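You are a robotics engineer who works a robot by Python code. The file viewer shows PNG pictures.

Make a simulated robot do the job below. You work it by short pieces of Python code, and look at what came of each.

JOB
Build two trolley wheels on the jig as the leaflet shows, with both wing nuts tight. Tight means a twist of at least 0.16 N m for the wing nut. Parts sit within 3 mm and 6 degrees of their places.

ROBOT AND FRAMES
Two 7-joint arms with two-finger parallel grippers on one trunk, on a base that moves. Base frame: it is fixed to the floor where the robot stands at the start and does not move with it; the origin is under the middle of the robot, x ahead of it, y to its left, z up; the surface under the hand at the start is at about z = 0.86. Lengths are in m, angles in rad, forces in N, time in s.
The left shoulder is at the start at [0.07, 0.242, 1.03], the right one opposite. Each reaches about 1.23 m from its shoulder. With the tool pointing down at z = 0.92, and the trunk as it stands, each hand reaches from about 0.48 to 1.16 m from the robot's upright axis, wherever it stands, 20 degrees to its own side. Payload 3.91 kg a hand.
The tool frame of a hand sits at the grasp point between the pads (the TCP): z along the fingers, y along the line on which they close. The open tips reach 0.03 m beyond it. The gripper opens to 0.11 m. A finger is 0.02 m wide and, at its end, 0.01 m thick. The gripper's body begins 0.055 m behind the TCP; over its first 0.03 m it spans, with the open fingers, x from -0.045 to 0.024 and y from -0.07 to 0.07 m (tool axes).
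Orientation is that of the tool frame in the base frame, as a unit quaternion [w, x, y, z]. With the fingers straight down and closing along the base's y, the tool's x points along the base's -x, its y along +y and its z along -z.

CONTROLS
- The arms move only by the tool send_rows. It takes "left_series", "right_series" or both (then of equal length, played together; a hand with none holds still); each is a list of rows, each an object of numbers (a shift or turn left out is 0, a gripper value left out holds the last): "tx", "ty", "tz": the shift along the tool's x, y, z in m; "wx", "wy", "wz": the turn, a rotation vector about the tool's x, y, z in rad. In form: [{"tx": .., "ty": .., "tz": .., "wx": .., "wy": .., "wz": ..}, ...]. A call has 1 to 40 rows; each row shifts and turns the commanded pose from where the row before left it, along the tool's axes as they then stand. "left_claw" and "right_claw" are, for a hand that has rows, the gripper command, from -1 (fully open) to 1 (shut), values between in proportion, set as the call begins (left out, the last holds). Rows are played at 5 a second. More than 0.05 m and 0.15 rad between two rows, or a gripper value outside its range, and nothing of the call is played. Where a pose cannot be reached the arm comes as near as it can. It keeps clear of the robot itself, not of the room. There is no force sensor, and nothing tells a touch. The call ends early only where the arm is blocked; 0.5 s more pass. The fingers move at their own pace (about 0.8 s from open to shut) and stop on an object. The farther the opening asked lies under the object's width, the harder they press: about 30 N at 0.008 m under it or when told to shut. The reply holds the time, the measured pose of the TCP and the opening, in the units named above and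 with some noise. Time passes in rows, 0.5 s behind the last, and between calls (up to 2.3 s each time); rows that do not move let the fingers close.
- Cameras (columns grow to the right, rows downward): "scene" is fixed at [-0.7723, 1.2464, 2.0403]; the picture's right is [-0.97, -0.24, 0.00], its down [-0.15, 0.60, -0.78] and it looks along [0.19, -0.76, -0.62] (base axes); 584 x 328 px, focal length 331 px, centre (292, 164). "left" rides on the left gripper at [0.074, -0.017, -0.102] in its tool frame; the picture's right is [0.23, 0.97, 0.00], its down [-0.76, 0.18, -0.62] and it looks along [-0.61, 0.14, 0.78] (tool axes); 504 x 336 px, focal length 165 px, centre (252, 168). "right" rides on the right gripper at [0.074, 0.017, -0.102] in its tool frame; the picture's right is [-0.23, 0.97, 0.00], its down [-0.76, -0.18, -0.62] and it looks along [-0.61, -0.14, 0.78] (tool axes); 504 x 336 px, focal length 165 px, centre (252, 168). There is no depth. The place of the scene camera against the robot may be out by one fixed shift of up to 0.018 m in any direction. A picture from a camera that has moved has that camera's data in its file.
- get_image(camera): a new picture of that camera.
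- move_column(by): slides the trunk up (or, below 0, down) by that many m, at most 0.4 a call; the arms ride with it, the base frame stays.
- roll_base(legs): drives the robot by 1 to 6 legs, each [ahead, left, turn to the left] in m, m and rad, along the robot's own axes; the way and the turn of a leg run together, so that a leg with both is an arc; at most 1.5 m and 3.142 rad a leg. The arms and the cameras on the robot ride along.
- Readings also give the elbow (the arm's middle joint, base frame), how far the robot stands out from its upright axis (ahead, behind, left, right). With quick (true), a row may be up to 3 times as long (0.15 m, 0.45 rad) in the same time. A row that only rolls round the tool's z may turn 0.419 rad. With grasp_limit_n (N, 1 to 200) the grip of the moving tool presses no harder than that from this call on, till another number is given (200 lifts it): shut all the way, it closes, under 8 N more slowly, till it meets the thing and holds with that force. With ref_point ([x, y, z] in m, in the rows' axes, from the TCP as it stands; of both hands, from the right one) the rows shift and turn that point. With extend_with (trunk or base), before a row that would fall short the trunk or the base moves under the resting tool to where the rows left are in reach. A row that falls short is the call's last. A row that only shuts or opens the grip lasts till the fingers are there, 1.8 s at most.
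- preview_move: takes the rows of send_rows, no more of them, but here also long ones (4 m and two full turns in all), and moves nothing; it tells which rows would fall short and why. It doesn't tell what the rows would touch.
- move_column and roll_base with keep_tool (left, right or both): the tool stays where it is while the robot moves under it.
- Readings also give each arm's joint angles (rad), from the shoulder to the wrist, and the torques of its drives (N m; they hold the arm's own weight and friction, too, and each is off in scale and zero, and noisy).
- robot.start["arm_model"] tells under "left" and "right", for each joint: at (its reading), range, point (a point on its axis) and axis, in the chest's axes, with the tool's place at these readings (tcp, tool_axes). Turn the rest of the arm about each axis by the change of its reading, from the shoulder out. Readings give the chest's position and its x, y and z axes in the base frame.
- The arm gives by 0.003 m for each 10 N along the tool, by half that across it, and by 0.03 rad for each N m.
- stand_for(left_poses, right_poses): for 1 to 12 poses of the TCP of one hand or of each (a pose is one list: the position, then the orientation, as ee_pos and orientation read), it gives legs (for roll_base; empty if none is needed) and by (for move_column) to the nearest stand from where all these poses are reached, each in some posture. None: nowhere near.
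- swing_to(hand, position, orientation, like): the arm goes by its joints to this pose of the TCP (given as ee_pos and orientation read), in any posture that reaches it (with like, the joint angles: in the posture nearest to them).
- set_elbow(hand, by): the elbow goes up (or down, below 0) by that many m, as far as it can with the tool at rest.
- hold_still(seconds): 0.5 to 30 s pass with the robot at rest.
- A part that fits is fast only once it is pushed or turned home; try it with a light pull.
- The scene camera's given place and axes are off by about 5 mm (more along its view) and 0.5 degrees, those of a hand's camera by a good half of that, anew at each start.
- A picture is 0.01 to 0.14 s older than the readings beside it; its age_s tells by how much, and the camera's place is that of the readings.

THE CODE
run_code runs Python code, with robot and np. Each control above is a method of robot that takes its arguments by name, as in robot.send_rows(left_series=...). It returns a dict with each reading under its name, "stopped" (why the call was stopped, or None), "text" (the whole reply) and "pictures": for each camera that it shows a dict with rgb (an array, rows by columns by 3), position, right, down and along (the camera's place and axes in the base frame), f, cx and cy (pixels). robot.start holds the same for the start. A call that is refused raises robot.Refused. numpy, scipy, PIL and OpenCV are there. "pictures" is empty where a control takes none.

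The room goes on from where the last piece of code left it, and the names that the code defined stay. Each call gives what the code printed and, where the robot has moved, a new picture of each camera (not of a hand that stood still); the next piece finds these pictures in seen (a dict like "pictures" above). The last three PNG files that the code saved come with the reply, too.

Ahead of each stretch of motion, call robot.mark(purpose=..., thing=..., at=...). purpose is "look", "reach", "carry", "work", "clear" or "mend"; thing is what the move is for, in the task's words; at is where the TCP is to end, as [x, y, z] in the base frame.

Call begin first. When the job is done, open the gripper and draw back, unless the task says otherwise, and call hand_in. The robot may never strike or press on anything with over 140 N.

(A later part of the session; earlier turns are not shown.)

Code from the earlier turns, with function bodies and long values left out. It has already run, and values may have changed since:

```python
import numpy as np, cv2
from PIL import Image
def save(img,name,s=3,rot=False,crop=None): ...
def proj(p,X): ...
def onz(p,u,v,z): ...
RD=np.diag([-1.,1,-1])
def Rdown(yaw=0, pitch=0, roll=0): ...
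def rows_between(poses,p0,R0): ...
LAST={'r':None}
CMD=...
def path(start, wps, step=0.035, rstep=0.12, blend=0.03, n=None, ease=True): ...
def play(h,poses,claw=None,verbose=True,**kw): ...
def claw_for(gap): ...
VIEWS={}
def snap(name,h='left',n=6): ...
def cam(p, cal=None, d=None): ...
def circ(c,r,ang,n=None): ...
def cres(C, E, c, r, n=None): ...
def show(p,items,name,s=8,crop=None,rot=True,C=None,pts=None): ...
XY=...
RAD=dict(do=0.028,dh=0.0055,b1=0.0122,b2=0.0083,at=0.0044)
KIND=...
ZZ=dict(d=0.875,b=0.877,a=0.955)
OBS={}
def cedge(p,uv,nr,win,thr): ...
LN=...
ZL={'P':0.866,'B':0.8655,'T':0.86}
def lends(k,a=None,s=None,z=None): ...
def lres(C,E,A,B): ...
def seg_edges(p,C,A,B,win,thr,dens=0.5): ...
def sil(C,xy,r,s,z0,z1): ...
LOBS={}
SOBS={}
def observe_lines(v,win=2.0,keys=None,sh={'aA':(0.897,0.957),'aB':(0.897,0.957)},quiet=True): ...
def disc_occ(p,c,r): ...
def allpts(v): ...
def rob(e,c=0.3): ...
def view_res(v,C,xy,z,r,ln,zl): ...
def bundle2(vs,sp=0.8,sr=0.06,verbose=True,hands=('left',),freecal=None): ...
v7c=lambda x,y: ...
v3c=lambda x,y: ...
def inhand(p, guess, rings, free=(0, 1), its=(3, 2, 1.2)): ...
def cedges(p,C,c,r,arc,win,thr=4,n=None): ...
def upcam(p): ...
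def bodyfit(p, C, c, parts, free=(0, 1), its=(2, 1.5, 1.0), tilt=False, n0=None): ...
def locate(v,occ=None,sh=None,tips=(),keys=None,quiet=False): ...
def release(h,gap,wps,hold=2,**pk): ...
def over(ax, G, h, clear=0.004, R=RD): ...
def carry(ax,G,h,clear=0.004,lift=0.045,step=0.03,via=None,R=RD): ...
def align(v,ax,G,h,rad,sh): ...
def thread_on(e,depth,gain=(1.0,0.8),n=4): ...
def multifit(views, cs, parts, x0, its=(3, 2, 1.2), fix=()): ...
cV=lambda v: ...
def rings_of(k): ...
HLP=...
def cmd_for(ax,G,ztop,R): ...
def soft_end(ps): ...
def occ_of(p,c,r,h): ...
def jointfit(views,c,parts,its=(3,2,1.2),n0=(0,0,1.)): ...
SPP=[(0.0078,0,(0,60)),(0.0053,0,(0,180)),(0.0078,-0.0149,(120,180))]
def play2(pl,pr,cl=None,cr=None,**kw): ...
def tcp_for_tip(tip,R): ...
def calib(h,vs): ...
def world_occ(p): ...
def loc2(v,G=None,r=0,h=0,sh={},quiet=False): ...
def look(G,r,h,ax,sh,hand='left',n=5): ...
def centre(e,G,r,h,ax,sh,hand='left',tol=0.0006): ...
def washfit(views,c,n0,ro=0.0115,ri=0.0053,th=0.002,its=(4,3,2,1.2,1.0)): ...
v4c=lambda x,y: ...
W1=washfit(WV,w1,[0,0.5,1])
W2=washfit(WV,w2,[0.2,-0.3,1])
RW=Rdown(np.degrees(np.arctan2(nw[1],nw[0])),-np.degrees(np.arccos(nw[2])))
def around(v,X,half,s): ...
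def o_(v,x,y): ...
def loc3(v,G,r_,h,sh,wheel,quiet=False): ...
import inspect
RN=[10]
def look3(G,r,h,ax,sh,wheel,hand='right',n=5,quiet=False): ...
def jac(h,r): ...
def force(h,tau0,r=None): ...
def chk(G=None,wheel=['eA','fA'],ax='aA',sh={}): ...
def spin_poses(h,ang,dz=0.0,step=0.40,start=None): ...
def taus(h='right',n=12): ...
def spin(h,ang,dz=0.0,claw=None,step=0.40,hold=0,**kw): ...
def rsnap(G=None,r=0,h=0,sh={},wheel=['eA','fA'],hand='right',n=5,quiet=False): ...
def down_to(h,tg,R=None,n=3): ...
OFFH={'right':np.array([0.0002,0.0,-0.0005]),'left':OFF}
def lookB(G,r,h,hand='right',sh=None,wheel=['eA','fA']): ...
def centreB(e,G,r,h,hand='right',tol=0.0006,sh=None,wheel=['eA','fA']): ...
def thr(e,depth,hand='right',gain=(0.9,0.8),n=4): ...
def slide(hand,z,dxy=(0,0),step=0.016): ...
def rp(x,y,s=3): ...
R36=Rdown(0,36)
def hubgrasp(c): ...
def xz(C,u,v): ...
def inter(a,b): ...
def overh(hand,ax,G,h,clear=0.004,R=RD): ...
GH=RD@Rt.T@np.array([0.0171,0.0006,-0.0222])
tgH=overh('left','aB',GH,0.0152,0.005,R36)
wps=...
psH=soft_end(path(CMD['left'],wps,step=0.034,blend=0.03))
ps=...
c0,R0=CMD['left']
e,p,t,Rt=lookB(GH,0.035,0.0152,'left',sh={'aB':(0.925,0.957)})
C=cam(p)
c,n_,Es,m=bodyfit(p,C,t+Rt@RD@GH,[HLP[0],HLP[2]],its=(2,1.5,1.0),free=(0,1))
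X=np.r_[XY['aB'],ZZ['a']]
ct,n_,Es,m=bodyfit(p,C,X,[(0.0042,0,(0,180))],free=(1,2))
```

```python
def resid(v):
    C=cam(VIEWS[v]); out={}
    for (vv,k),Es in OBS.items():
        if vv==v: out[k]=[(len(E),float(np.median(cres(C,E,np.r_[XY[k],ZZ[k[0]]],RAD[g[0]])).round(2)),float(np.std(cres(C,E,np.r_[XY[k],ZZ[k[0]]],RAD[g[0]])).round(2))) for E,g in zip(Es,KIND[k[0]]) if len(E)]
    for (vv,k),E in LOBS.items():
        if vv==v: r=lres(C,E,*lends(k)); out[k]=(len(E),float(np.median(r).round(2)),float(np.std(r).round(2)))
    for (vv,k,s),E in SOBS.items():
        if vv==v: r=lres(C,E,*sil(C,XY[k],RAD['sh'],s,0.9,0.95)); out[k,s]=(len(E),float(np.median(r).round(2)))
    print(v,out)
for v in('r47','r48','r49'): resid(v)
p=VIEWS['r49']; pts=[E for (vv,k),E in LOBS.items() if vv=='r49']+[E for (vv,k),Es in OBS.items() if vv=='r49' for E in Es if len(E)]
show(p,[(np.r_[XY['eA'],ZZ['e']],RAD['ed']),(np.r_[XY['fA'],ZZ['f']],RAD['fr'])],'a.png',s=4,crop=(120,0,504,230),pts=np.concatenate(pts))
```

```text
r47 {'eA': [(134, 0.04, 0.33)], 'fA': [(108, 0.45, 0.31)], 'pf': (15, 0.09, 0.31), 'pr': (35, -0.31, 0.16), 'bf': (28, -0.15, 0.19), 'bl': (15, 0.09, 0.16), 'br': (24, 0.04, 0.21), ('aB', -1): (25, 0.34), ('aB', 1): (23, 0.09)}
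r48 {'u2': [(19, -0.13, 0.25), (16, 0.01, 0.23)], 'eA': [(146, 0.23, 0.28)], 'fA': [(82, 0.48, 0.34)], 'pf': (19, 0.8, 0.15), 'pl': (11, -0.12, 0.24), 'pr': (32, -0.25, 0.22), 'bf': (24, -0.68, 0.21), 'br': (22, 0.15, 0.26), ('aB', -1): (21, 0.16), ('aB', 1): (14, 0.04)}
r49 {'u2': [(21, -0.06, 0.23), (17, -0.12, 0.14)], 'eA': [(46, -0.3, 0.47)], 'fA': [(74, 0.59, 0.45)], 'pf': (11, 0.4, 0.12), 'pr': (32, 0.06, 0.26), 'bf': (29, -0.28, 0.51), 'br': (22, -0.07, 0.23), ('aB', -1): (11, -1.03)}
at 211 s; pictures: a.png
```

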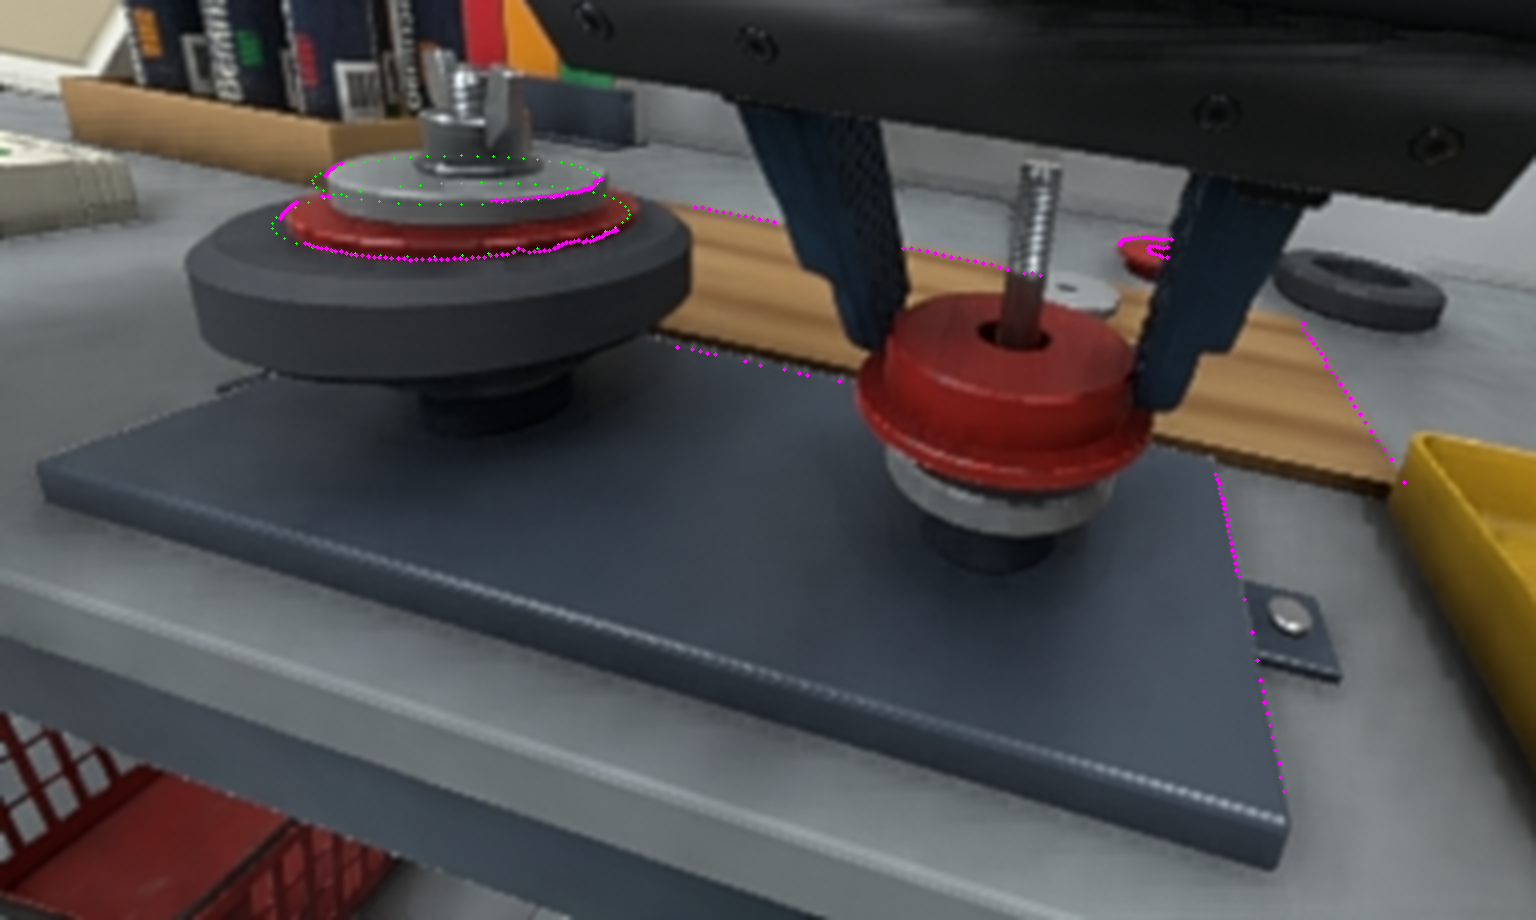

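```python
obs=[]
for v in ('v10','v17','v22','v23','v24','v32','v37','v38','w45','w48','w53','r36','r42','r40','r47','r27'):
    p=VIEWS[v]; C=cam(p)
    if C['position'][0]>0.37: continue
    q=dict(p); q.pop('occ',None)
    A,B=np.array([0.385,-0.13,0.8575]),np.array([0.385,0.1,0.8575])
    E=seg_edges(q,C,A,B,3.0,6.0)
    if len(E)>10:
        X=np.array([onz(C,u,w,0.8575) for u,w in E]); k=np.polyfit(X[:,1]+0.05,X[:,0],1)
        print(v,C['position'].round(3),len(E),(k[1]*1000).round(2),k[0].round(4),'cot',((k[1]-C['position'][0])/(C['position'][2]-0.8575)).round(2))
p=VIEWS['r49']; C=cam(p); A,B=np.array([0.385,-0.13,0.8575]),np.array([0.385,0.1,0.8575]); q=dict(p); q.pop('occ',None)
for v in('r48','r49'):
    q=dict(VIEWS[v]); q.pop('occ',None); C=cam(q); E=seg_edges(q,C,A,B,5.0,8.0); X=np.array([onz(C,u,w,0.8575) for u,w in E]); k=np.polyfit(X[:,1]+0.05,X[:,0],1); print(v,C['position'].round(3),len(E),(k[1]*1000).round(2),k[0].round(4),'cot',((k[1]-C['position'][0])/(C['position'][2]-0.8575)).round(2))
show(q,[],'a.png',s=4,crop=(120,0,504,230),pts=E)
```

```text
v10 [0.363 0.039 1.026] 110 385.37 0.0052 cot 0.13
v17 [0.361 0.04  1.034] 97 385.26 0.0045 cot 0.14
v22 [0.321 0.04  1.077] 55 385.5 0.0039 cot 0.29
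v23 [0.322 0.041 1.016] 85 385.71 0.0049 cot 0.4
v24 [0.323 0.042 1.007] 89 385.96 0.0057 cot 0.42
v32 [0.364 0.041 1.052] 96 385.16 0.0039 cot 0.11
v37 [0.342 0.041 1.061] 102 385.54 0.0049 cot 0.22
v38 [0.341 0.04  1.05 ] 105 385.4 0.0044 cot 0.23
w45 [0.362 0.039 1.067] 101 385.07 0.0038 cot 0.11
w48 [0.364 0.039 1.071] 99 385.07 0.0034 cot 0.1
w53 [0.362 0.039 1.078] 94 385.16 0.0033 cot 0.11
r36 [ 0.366 -0.072  1.022] 81 385.36 -0.0009 cot 0.12
r42 [ 0.366 -0.072  1.033] 87 385.56 -0.0013 cot 0.11
r40 [ 0.367 -0.073  1.101] 98 384.83 0.003 cot 0.07
r47 [ 0.297 -0.102  1.045] 71 386.23 0.0011 cot 0.48
r27 [0.364 0.059 1.075] 92 385.17 0.0046 cot 0.1
r48 [ 0.298 -0.101  0.985] 120 386.49 -0.0018 cot 0.69
Traceback (most recent call last):
  File "code136", line 13, in <module>
    q=dict(VIEWS[v]); q.pop('occ',None); C=cam(q); E=seg_edges(q,C,A,B,5.0,8.0); X=np.array([onz(C,u,w,0.8575) for u,w in E]); k=np.polyfit(X[:,1]+0.05,X[:,0],1); print(v,C['position'].round(3),len(E),(k[1]*1000).round(2),k[0].round(4),'cot',((k[1]-C['position'][0])/(C['position'][2]-0.8575)).round(2))
                                                                                                                                            ~^^^^^
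IndexError: too many indices for array: array is 1-dimensional, but 2 were indexed
at 211 s; pictures: none, as the robot has not moved
```

```python
LN['pn']=[0,0.38485+0.0035*0.035,0.0035,(-0.135,0.105),'N',-1]; ZL['N']=0.860
def relook(v,G,r,h,sh,wheel=[],d0=None):
    t,Rt=loc3(v,G,r,h,sh,wheel); resid(v); e=t+Rt@RD@G-[0,0,h]-np.r_[XY['aB'],ZZ['a']]; print('   e',(e*1000).round(2)); return e,t,Rt
for v in('r47','r48','r49'): e,t,Rt=relook(v,GH,0.035,0.0152,{'aB':(0.925,0.957)} if v!='r47' else {'aB':(0.91,0.94)})
p=snap('r50','left',5); RN[0]=51; e,t,Rt=relook('r50',GH,0.035,0.0152,{'aB':(0.925,0.957)})
C=cam(p); c=t+Rt@RD@GH; X=np.r_[XY['aB'],ZZ['a']]
show(p,[(c,0.028),(c,0.0085),(np.r_[XY['aB'],c[2]],0.0047),(np.r_[XY['aB'],0.895],0.0278),(np.r_[XY['aB'],0.8878],0.0278),(X,0.0044)],'a.png',s=7,crop=(180,80,330,215))
```

```text
r47 tcp [ 423.04  -86.61 1004.91] -cmd [ 1.45  0.6  -0.2 ] rot [ 0.18  0.37 -0.16] d [ 0.43  1.81 -2.05] [-0.09  0.02 -0.07] sd [0.21 0.32 0.29] rms 0.66 ['pf', 'pl', 'pr', 'bf', 'bl', 'br', 'pn', 'aB', 'aB']
r47 {'pf': (22, 0.62, 0.19), 'pl': (10, -0.07, 0.08), 'pr': (38, -0.34, 0.2), 'bf': (28, 0.14, 0.15), 'bl': (15, 0.3, 0.13), 'br': (25, -0.06, 0.19), 'pn': (32, -0.22, 0.29), ('aB', -1): (13, 0.72), ('aB', 1): (17, 0.69)}
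   e [0.81 0.32 5.19]
r48 tcp [425.19 -85.75 943.9 ] -cmd [ 2.    2.06 -0.7 ] rot [ 0.27  0.35 -0.16] d [ 1.06 -0.21 -1.72] [-0.01  0.01  0.06] sd [0.14 0.21 0.21] rms 0.58 ['u2', 'pl', 'pr', 'bf', 'br', 'pn', 'aB', 'aB']
r48 {'u2': [(20, -0.17, 0.34), (16, -0.13, 0.26)], 'pl': (13, -0.04, 0.2), 'pr': (34, -0.03, 0.22), 'bf': (26, -0.27, 0.4), 'br': (21, -0.01, 0.22), 'pn': (74, -0.02, 0.35), ('aB', -1): (14, -1.02), ('aB', 1): (8, 0.31)}
   e [  2.97   1.22 -55.8 ]
r49 tcp [425.78 -88.02 942.65] -cmd [ 2.1   1.8  -1.65] rot [ 0.39  0.32 -0.03] d [ 0.47  0.38 -2.87] [ 0.03 -0.07  0.07] sd [0.13 0.22 0.24] rms 0.53 ['u2', 'pl', 'pr', 'bf', 'br', 'pn', 'aB']
r49 {'u2': [(21, -0.05, 0.31), (18, -0.23, 0.16)], 'pl': (12, -0.03, 0.24), 'pr': (31, 0.1, 0.2), 'bf': (30, -0.27, 0.47), 'br': (22, -0.13, 0.24), 'pn': (73, 0.02, 0.31), ('aB', -1): (23, -0.36)}
   e [  3.57  -0.96 -57.04]
r50 tcp [425.73 -88.04 942.62] -cmd [ 2.04  1.77 -1.68] rot [ 0.4   0.31 -0.04] d [ 0.4   0.36 -2.93] [ 0.04 -0.08  0.06] sd [0.14 0.21 0.24] rms 0.53 ['u2', 'pl', 'pr', 'bf', 'br', 'pn', 'aB']
r50 {'u2': [(21, -0.09, 0.3), (18, -0.23, 0.17)], 'pl': (12, -0.02, 0.24), 'pr': (32, 0.11, 0.19), 'bf': (31, -0.27, 0.48), 'br': (22, -0.13, 0.25), 'pn': (71, 0.0, 0.31), ('aB', -1): (23, -0.34)}
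   e [  3.52  -0.99 -57.07]
at 211 s; pictures: a.png
```

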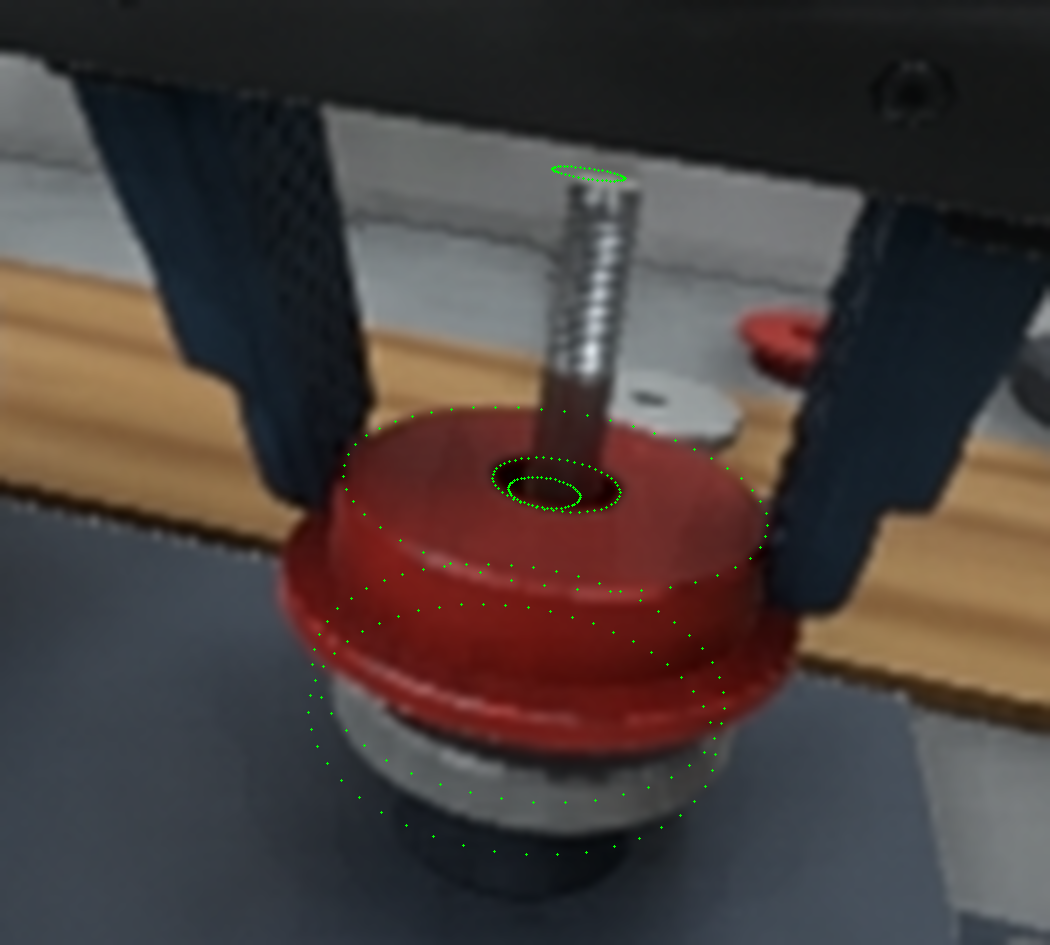

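```python
p=VIEWS['r50']; pts=[E for (vv,k),E in LOBS.items() if vv=='r50']+[E for (vv,k,s),E in SOBS.items() if vv=='r50']
C=cam(p); line=proj(C,np.linspace(*lends('pn'),40))
show(p,[],'a.png',s=6,crop=(160,0,420,200),pts=np.concatenate(pts))
q=VIEWS['r48']; show(q,[],'b.png',s=6,crop=(160,0,420,200),pts=np.concatenate([E for (vv,k),E in LOBS.items() if vv=='r48']))
```

```text
at 211 s; pictures: a.png, b.png
```

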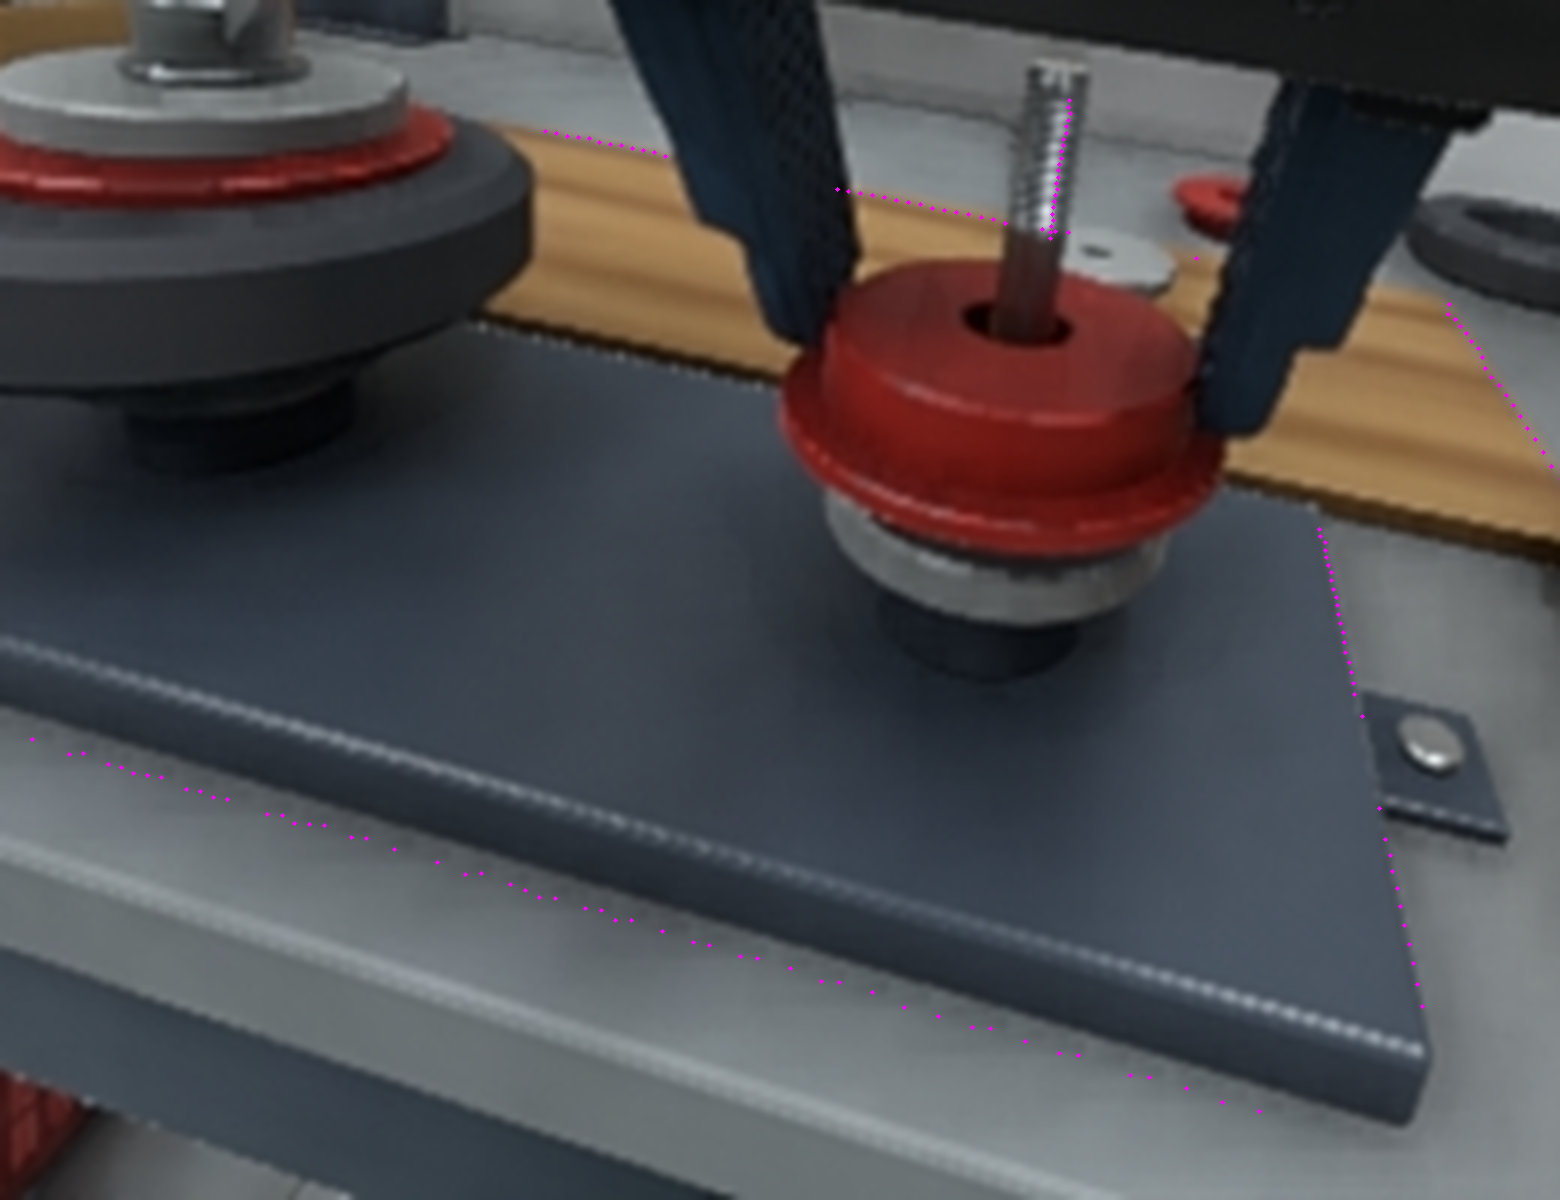

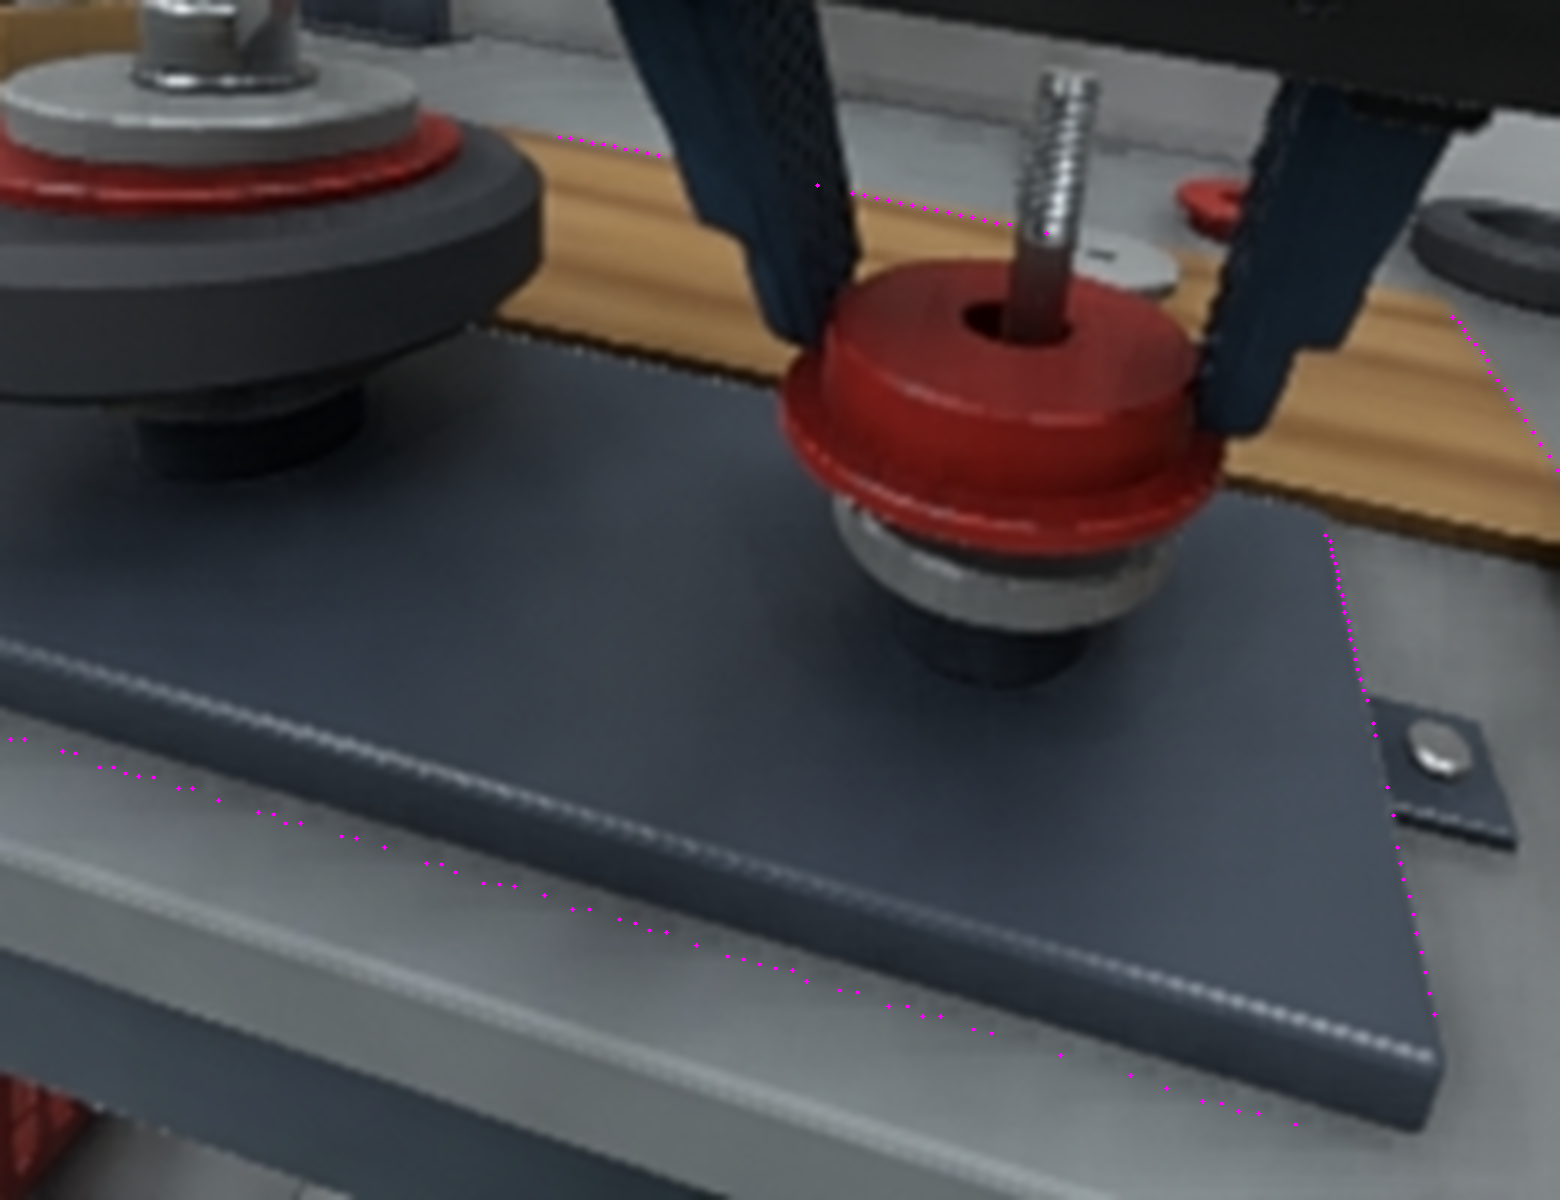

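```python
src=inspect.getsource(observe_lines).replace("E=seg_edges(p,C,A,B,win,3.0)","E=seg_edges(p,C,A,B,win*(1.8 if k=='pn' and win>2.5 else 1),8.0 if k=='pn' else 3.0)")
exec(src)
src=inspect.getsource(locate).replace("p['d']=np.zeros(6)","p['d']=D0.get(p['hand'],np.zeros(6)).copy()").replace("(3.0,1.8,1.2)","(3.0,2.2,1.6,1.2)")
exec(src); D0={'left':np.array([-0.002,0.0008,-0.0008,0,0,0])}
for v in('r47','r48','r49','r50'): e,t,Rt=relook(v,GH,0.035,0.0152,{'aB':(0.924,0.937)} if v!='r47' else {'aB':(0.91,0.937)})
p=VIEWS['r50']; C=cam(p); c=t+Rt@RD@GH; X=np.r_[XY['aB'],ZZ['a']]
show(p,[(c,0.028),(c,0.0085),(np.r_[XY['aB'],c[2]],0.0047),(np.r_[XY['aB'],0.8955],0.0278),(np.r_[XY['aB'],0.8885],0.0278),(X,0.0044),(np.r_[XY['eA'],ZZ['e']],RAD['ed']),(np.r_[XY['fA'],ZZ['f']],RAD['fr'])],'a.png',s=6,crop=(190,70,450,215))
```

```text
r47 tcp [ 420.35  -86.54 1005.75] -cmd [-1.24  0.67  0.65] rot [ 0.21  0.41 -0.14] d [-2.24  1.82 -1.13] [-0.07  0.06 -0.05] sd [0.2  0.26 0.5 ] rms 0.5 ['pf', 'pr', 'bf', 'bl', 'br', 'pn', 'aB', 'aB']
r47 {'pf': (11, 0.54, 0.28), 'pr': (36, -0.28, 0.2), 'bf': (28, -0.09, 0.15), 'bl': (15, -0.02, 0.16), 'br': (23, 0.09, 0.21), 'pn': (73, -0.05, 0.1), ('aB', -1): (18, 0.45), ('aB', 1): (16, 0.26)}
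   e [-1.9   0.41  6.03]
r48 tcp [422.31 -85.81 943.83] -cmd [-0.88  2.01 -0.77] rot [ 0.27  0.27 -0.08] d [-1.86 -0.43 -1.97] [-0.01 -0.07  0.13] sd [0.13 0.28 0.23] rms 0.58 ['u2', 'pf', 'pl', 'pr', 'bf', 'br', 'pn']
r48 {'u2': [(20, -0.23, 0.32), (16, -0.08, 0.18)], 'pf': (17, 0.99, 0.15), 'pl': (11, -0.02, 0.13), 'pr': (29, -0.07, 0.21), 'bf': (27, -0.52, 0.37), 'br': (21, -0.01, 0.21), 'pn': (120, -0.05, 0.12)}
   e [  0.11   1.19 -55.85]
r49 tcp [422.7  -87.65 942.83] -cmd [-0.99  2.16 -1.47] rot [ 0.32  0.27 -0.01] d [-2.64  0.75 -2.78] [-0.04 -0.12  0.09] sd [0.13 0.3  0.27] rms 0.6 ['u2', 'pf', 'pl', 'pr', 'bf', 'br', 'pn']
r49 {'u2': [(21, -0.09, 0.28), (17, -0.14, 0.14)], 'pf': (12, 0.88, 0.14), 'pl': (10, -0.03, 0.19), 'pr': (29, -0.07, 0.2), 'bf': (25, -0.45, 0.41), 'br': (21, -0.05, 0.21), 'pn': (120, -0.03, 0.13)}
   e [  0.51  -0.62 -56.85]
r50 tcp [422.71 -87.66 942.82] -cmd [-0.98  2.15 -1.48] rot [ 0.32  0.27 -0.01] d [-2.64  0.73 -2.81] [-0.04 -0.12  0.09] sd [0.13 0.3  0.27] rms 0.6 ['u2', 'pf', 'pl', 'pr', 'bf', 'br', 'pn']
r50 {'u2': [(21, -0.13, 0.27), (17, -0.14, 0.14)], 'pf': (12, 0.88, 0.14), 'pl': (10, -0.03, 0.18), 'pr': (29, -0.07, 0.19), 'bf': (27, -0.5, 0.44), 'br': (21, -0.05, 0.22), 'pn': (120, -0.03, 0.14)}
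   e [  0.52  -0.63 -56.86]
at 211 s; pictures: a.png
```

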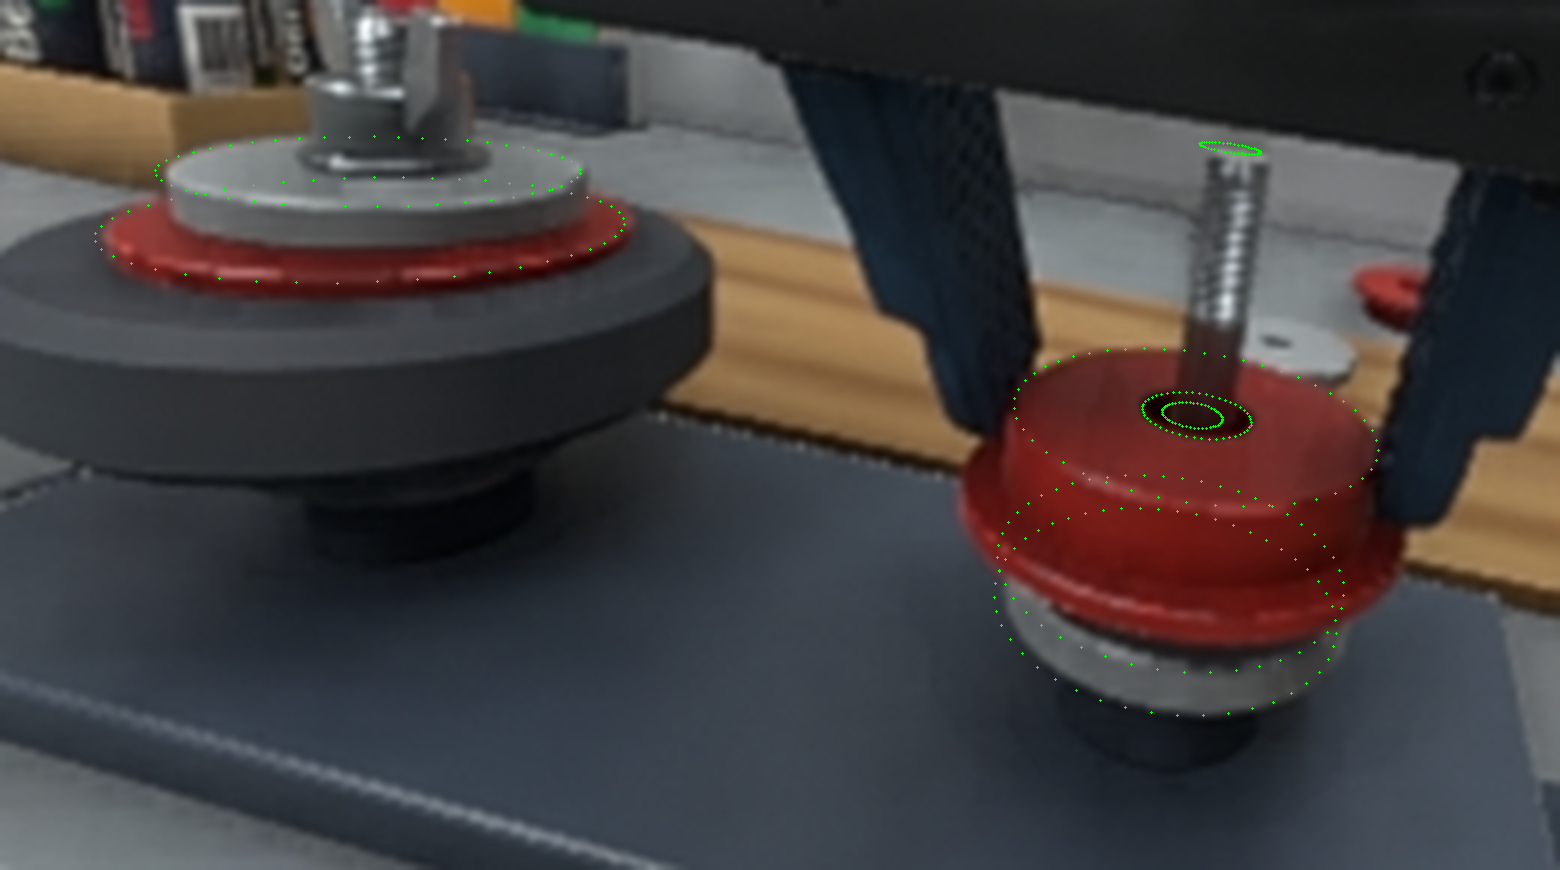

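```python
c0,R0=CMD['left']; tau0=np.array(LAST['r']['left_joint torques'])
play('left',[(c0+[0,-0.0004,-z],R36) for z in (0.0015,0.004,0.007,0.009)])
p=snap('r51','left',5); RN[0]=52; e,t,Rt=relook('r51',GH,0.035,0.0152,{'aB':(0.916,0.937)}); print(force('left',tau0))
C=cam(p); c,n_,Es,m=bodyfit(p,C,t+Rt@RD@GH,[HLP[0],HLP[2]],its=(2,1.5,1.0),free=(0,1),tilt=True); print('rel',(c-t)*1000,c*1000,np.degrees(n_[:2]),m)
show(p,[(c,0.028),(c,0.0085),(np.r_[XY['aB'],c[2]],0.0047),(np.r_[XY['aB'],0.8885],0.0278),(X,0.0044)],'a.png',s=7,crop=(180,80,330,215))
```

```text
left t 211.8 n 4 stop None pos [ 0.4248 -0.0894  0.936 ] err mm [1.1 0.8 0.7] rot [ 0.33 -0.    0.11] gap 0.0558
r51 tcp [422.53 -88.12 935.28] -cmd [-1.16  2.1  -0.02] rot [ 0.06  0.33 -0.08] d [-1.79  1.22 -0.83] [-0.38  0.03 -0.09] sd [0.13 0.26 0.25] rms 0.68 ['d4', 'u2', 'pf', 'pl', 'pr', 'bf', 'br', 'pn', 'aB', 'aB']
r51 {'d4': [(32, 0.08, 0.26), (16, 0.15, 0.24)], 'u2': [(22, -0.12, 0.2), (18, -0.18, 0.22)], 'pf': (25, 0.86, 0.12), 'pl': (12, -0.07, 0.18), 'pr': (28, -0.55, 0.16), 'bf': (26, -0.57, 0.29), 'br': (21, 0.04, 0.19), 'pn': (120, -0.15, 0.3), ('aB', -1): (9, 0.37), ('aB', 1): (9, 0.39)}
   e [  0.32  -1.21 -64.42]
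[1.8658 1.2719 1.2997]
rel [ 16.6332   0.563  -22.1364] [439.1653 -87.5551 913.1461] [-2.8505  0.6103] 0.1915804391089897
at 212 s; pictures: scene, left, a.png
```

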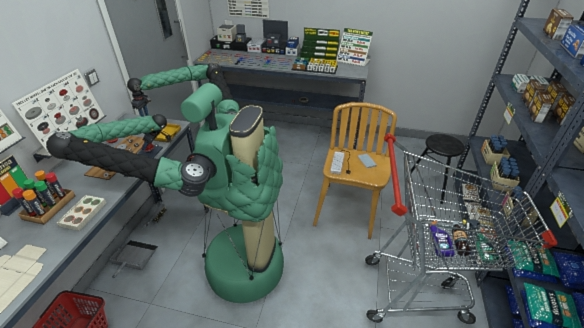

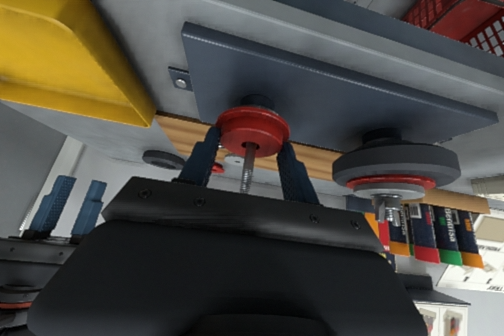

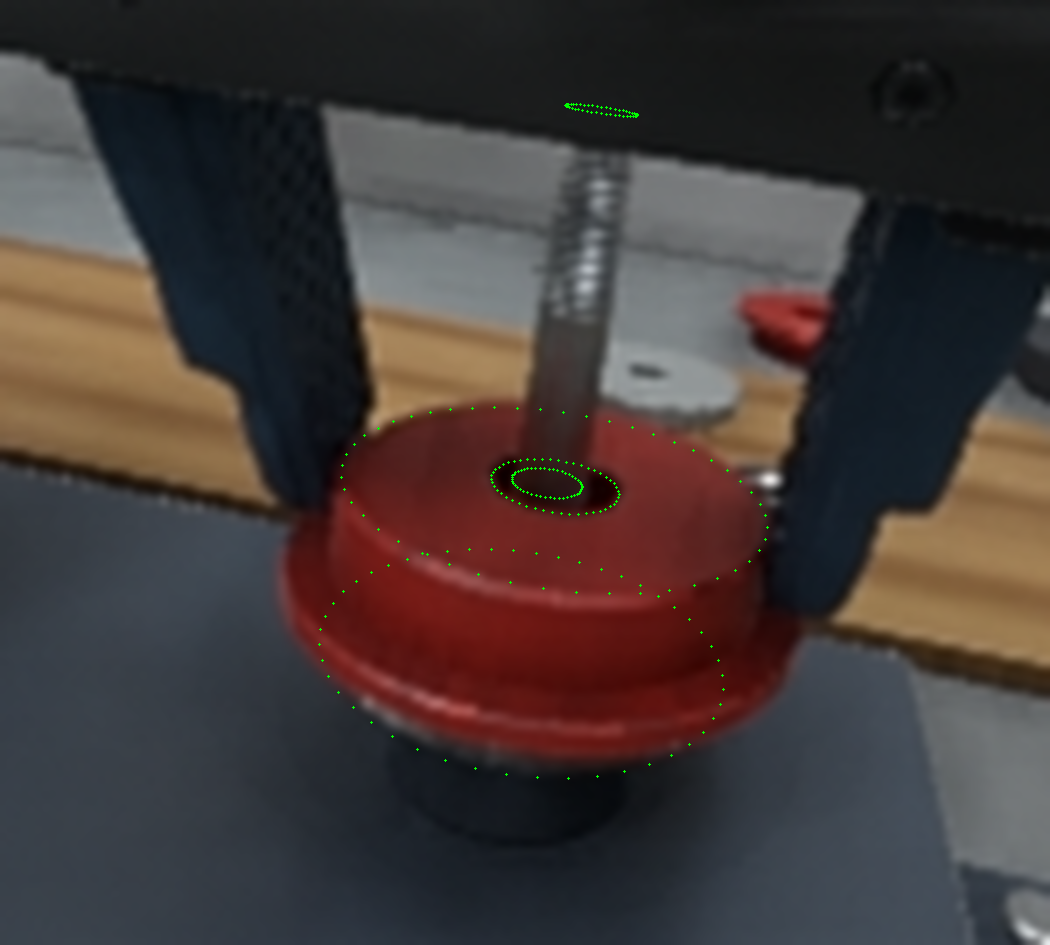

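```python
tiles=[]
for v,X in (('v51',W2[0]),('v52',W2[0]),('v50',W1[0]),('v51',W1[0]),('v54',W1[0]),('r24',W1[0]),('v49',W1[0]),('v55',W1[0]),('r28',W1[0])):
    p=VIEWS[v]; C=cam(p); u=proj(C,X); d=(X-C['position'])@C['along']; hw=int(0.028*C['f']/d)+2
    x0=int(np.clip(u[0]-hw,0,504-2*hw)); y0=int(np.clip(u[1]-hw,0,336-2*hw))
    im=cv2.resize(p['rgb'][y0:y0+2*hw,x0:x0+2*hw],(480,480),interpolation=cv2.INTER_LANCZOS4); s=480/(2*hw)
    rib=np.array([[x,y,z] for x in(0.515,0.551) for y in(0.158,0.164) for z in (0.865,0.871)])
    for q in (proj(C,rib)-[x0,y0])*s: cv2.circle(im,(int(q[0]),int(q[1])),2,(0,255,255),-1)
    for q in (proj(C,circ(W1[0],0.0127,np.linspace(0,6.28,30),W1[1]))-[x0,y0])*s: cv2.circle(im,(int(q[0]),int(q[1])),1,(0,255,0),-1)
    im=np.ascontiguousarray(im[::-1,::-1]); cv2.putText(im,v,(5,20),0,0.7,(255,255,0),2); tiles.append(im)
Image.fromarray(np.vstack([np.hstack(tiles[i:i+3]) for i in(0,3,6)])).save('a.png'); print(W2,RW)
```

```text
(array([0.5531, 0.118 , 0.874 ]), array([ 0.4631, -0.1532,  0.873 ]), np.float64(0.012608997246841653), np.float64(0.005793772920346784)) [[-0.8288  0.314  -0.4631]
 [ 0.2741  0.9494  0.1532]
 [ 0.4877  0.     -0.873 ]]
at 212 s; pictures: a.png
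```

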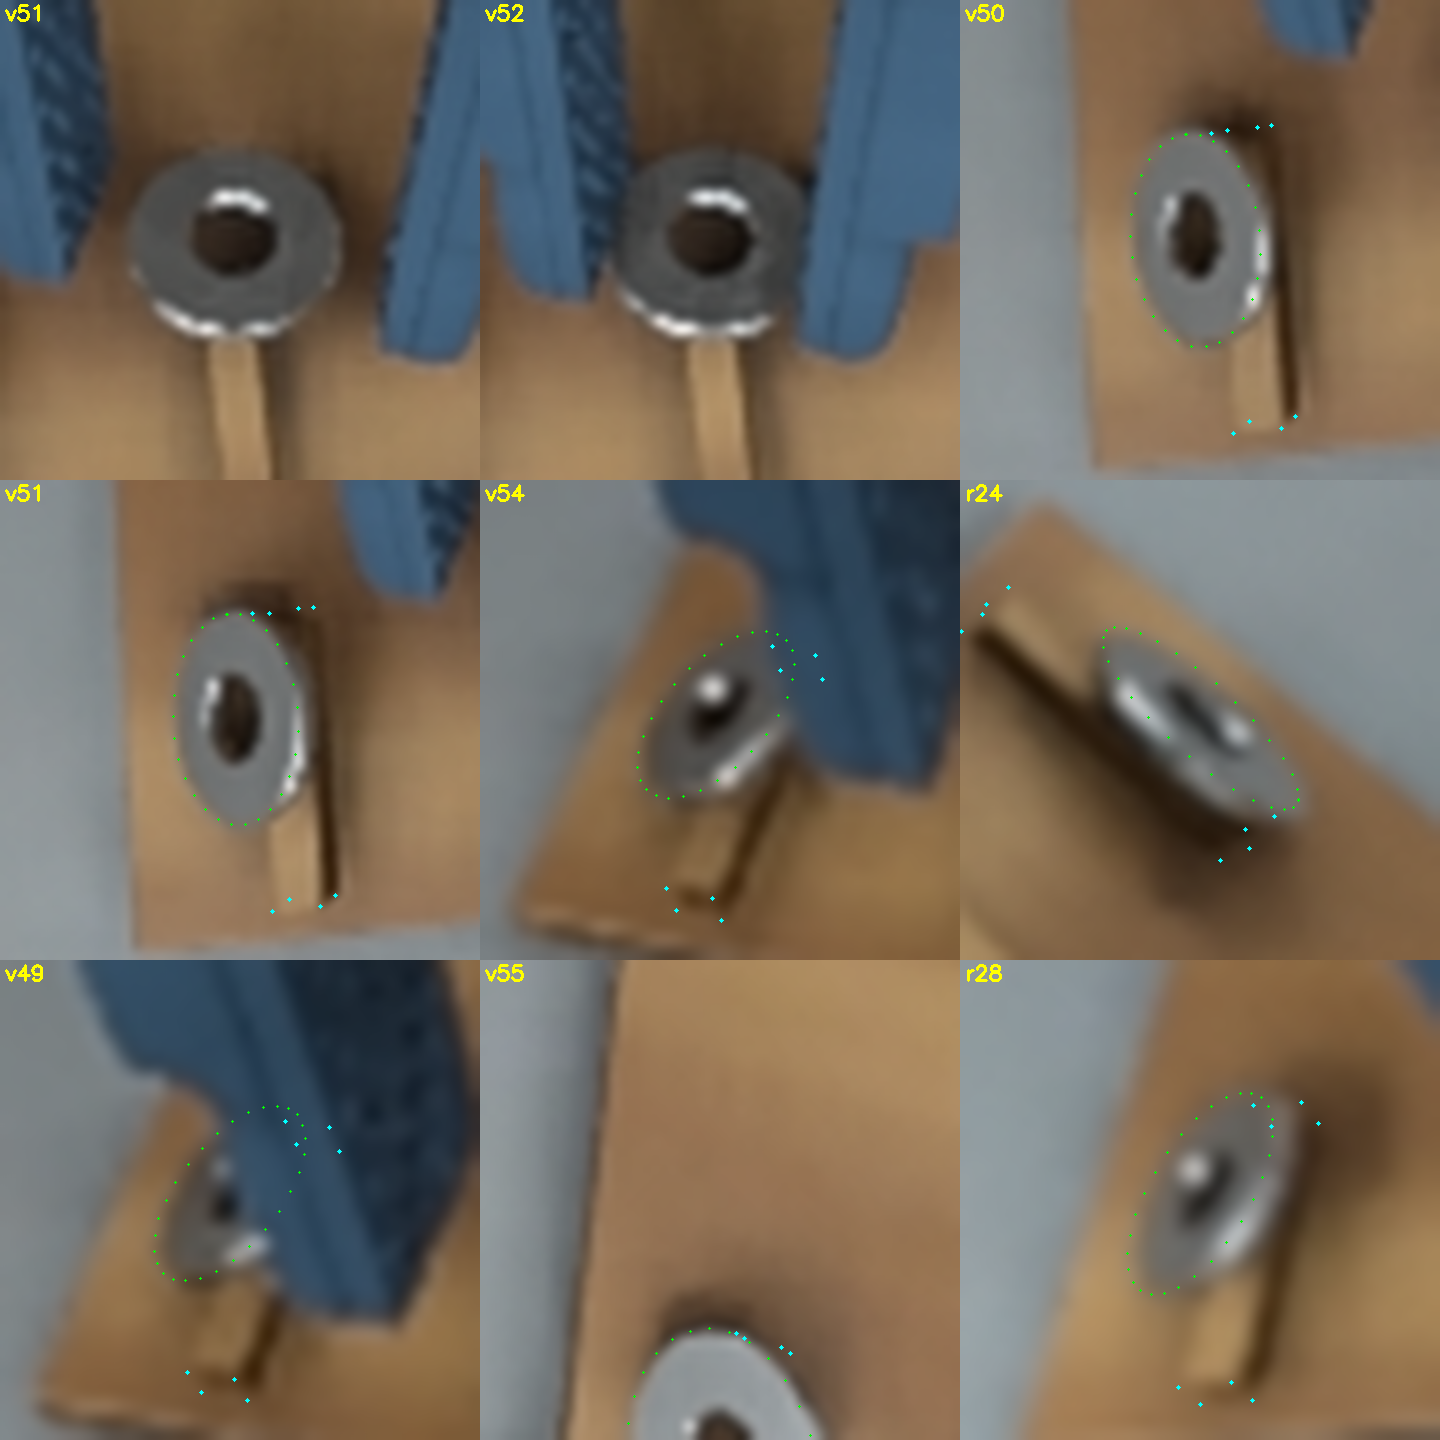

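```python
robot.mark(purpose='clear',thing='lower hub half',at=[0.5385,0.226,0.975])
c0,R0=CMD['left']
release('left',0.072,[(c0+[0,0,0.06],R36)],step=0.025,hold=2)
p=snap('r52','left',5); RN[0]=53; t,Rt=loc3('r52',None,0,0,{'aB':(0.916,0.937)},[]); C=cam(p)
c,n_,Es,m=bodyfit(p,C,np.r_[XY['aB'],0.913],HLP,its=(3,2,1.5,1.0),free=(0,1,2),tilt=True); print(c*1000,np.degrees(n_[:2]),m)
c=np.r_[XY['aB'],0.913]
show(p,[(c,0.028),(c,0.0085),(c-[0,0,0.0152],0.0346),(np.r_[XY['aB'],ZZ['a']],0.0044)],'a.png',s=8,crop=(190,40,320,160))
```

```text
left t 213.7 n 6 stop None pos [ 0.4238 -0.0916  0.9944] err mm [ 0.1 -1.4 -0.9] rot [0.33 0.25 0.11] gap 0.072
r52 tcp [420.88 -91.51 993.48] -cmd [-2.81 -1.3  -1.82] rot [ 0.44  0.32 -0.11] d [-3.95  0.43 -1.66] [-0.07  0.08 -0.1 ] sd [0.17 0.28 0.49] rms 0.58 ['d4', 'b3', 'u2', 'pf', 'pr', 'bf', 'bl', 'br', 'pn', 'aB', 'aB']
[439.6434 -87.7697 913.3541] [3.5305 0.0544] 0.15496191089592018
at 214 s; pictures: scene, left, a.png
```

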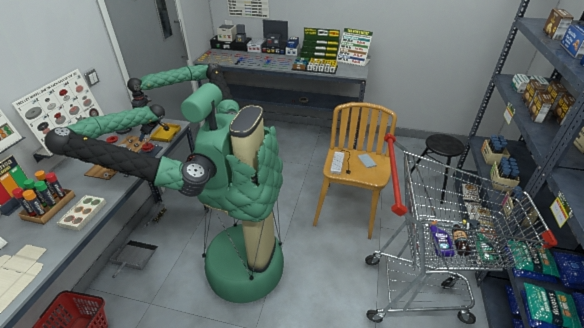

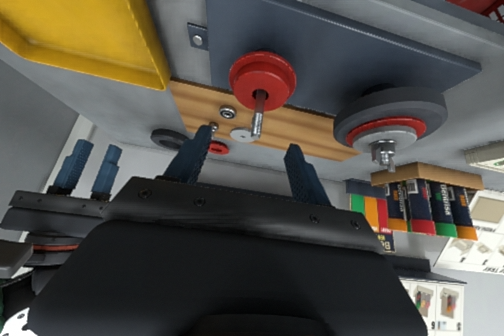

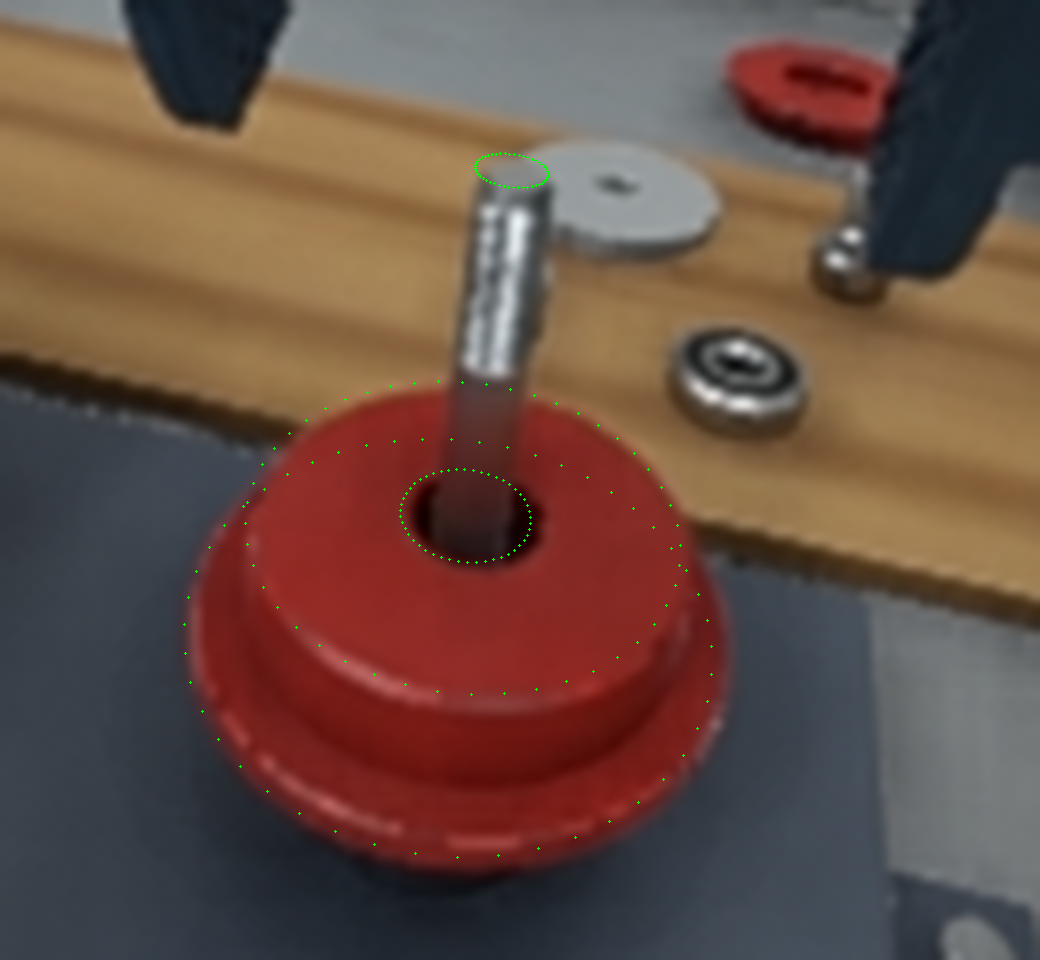

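```python
RWB=Rdown(-90,32)
c0=CMD['left'][0]
pl=path(CMD['left'],[(c0+[0.008,0.01,0.024],R36),(np.array([0.48,0.07,1.025]),Rdown(-40,34)),(np.array([0.532,0.19,1.005]),Rdown(-82,32)),(np.array([0.5385,0.222,0.968]),RWB)],step=0.036,rstep=0.135,blend=0.03)
tg=np.r_[XY['s2'],0.932]
pr=[CMD['right']]*5+soft_end(path(CMD['right'],[(tg+[0.005,-0.04,0.035],RD),(tg,RD)],step=0.032,blend=0.03))
print(len(pl),len(pr),robot.preview_move(left_series=rows_between(pl,*CMD['left']))['text'])
robot.mark(purpose='reach',thing='spacer',at=[0.5558,-0.0727,0.9065])
play2(pl,pr,claw_for(0.072),None)
p,t,Rt=rsnap(wheel=[])
c,n_,Es,m=bodyfit(p,cam(p),np.r_[XY['s2'],ZZ['s']],SPP); print(c*1000,m,'rel',(c-t)*1000)
show(p,[(c,0.0078),(c,0.0053)],'a.png',s=6,crop=(170,60,350,200))
q=snap('v56','left',6); save(q['rgb'],'b.png',s=3,rot=True)
```

```text
14 15 left hand would fall short: row 10, 11, 12, 13, 14 (row 10: joint 7 at its end (1 is at the shoulder); short by 0.009 m and 0.052 rad; another posture of the arm reaches the last pose; with extend_with the robot looks for a place from which the rows are in reach)
left t 217.2 n 15 stop None pos [0.5099 0.1348 1.0093] err mm [-28.6 -87.2  41.3] rot [-0.72 -0.38 26.55] gap 0.072
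right t 217.2 n 15 stop None pos [ 0.5672 -0.166   0.9723] err mm [ 11.4 -93.3  40.3] rot [0. 0. 0.] gap 0.032
r53 tcp [ 565.49 -164.79  972.45] -cmd [  9.72 -92.1   40.45] rot [-0.06  0.11 -0.21] d [-1.56 -0.02 -1.43] [ 0.03  0.03 -0.03] sd [0.28 0.28 0.28] rms 0.28 ['d4', 'b3', 'bf', 'br']
[555.9143 -72.8086 881.0111] 0.22906044257273828 rel [ -9.5744  91.9789 -91.4382]
at 217 s; pictures: scene, right, left, a.png, b.png
```

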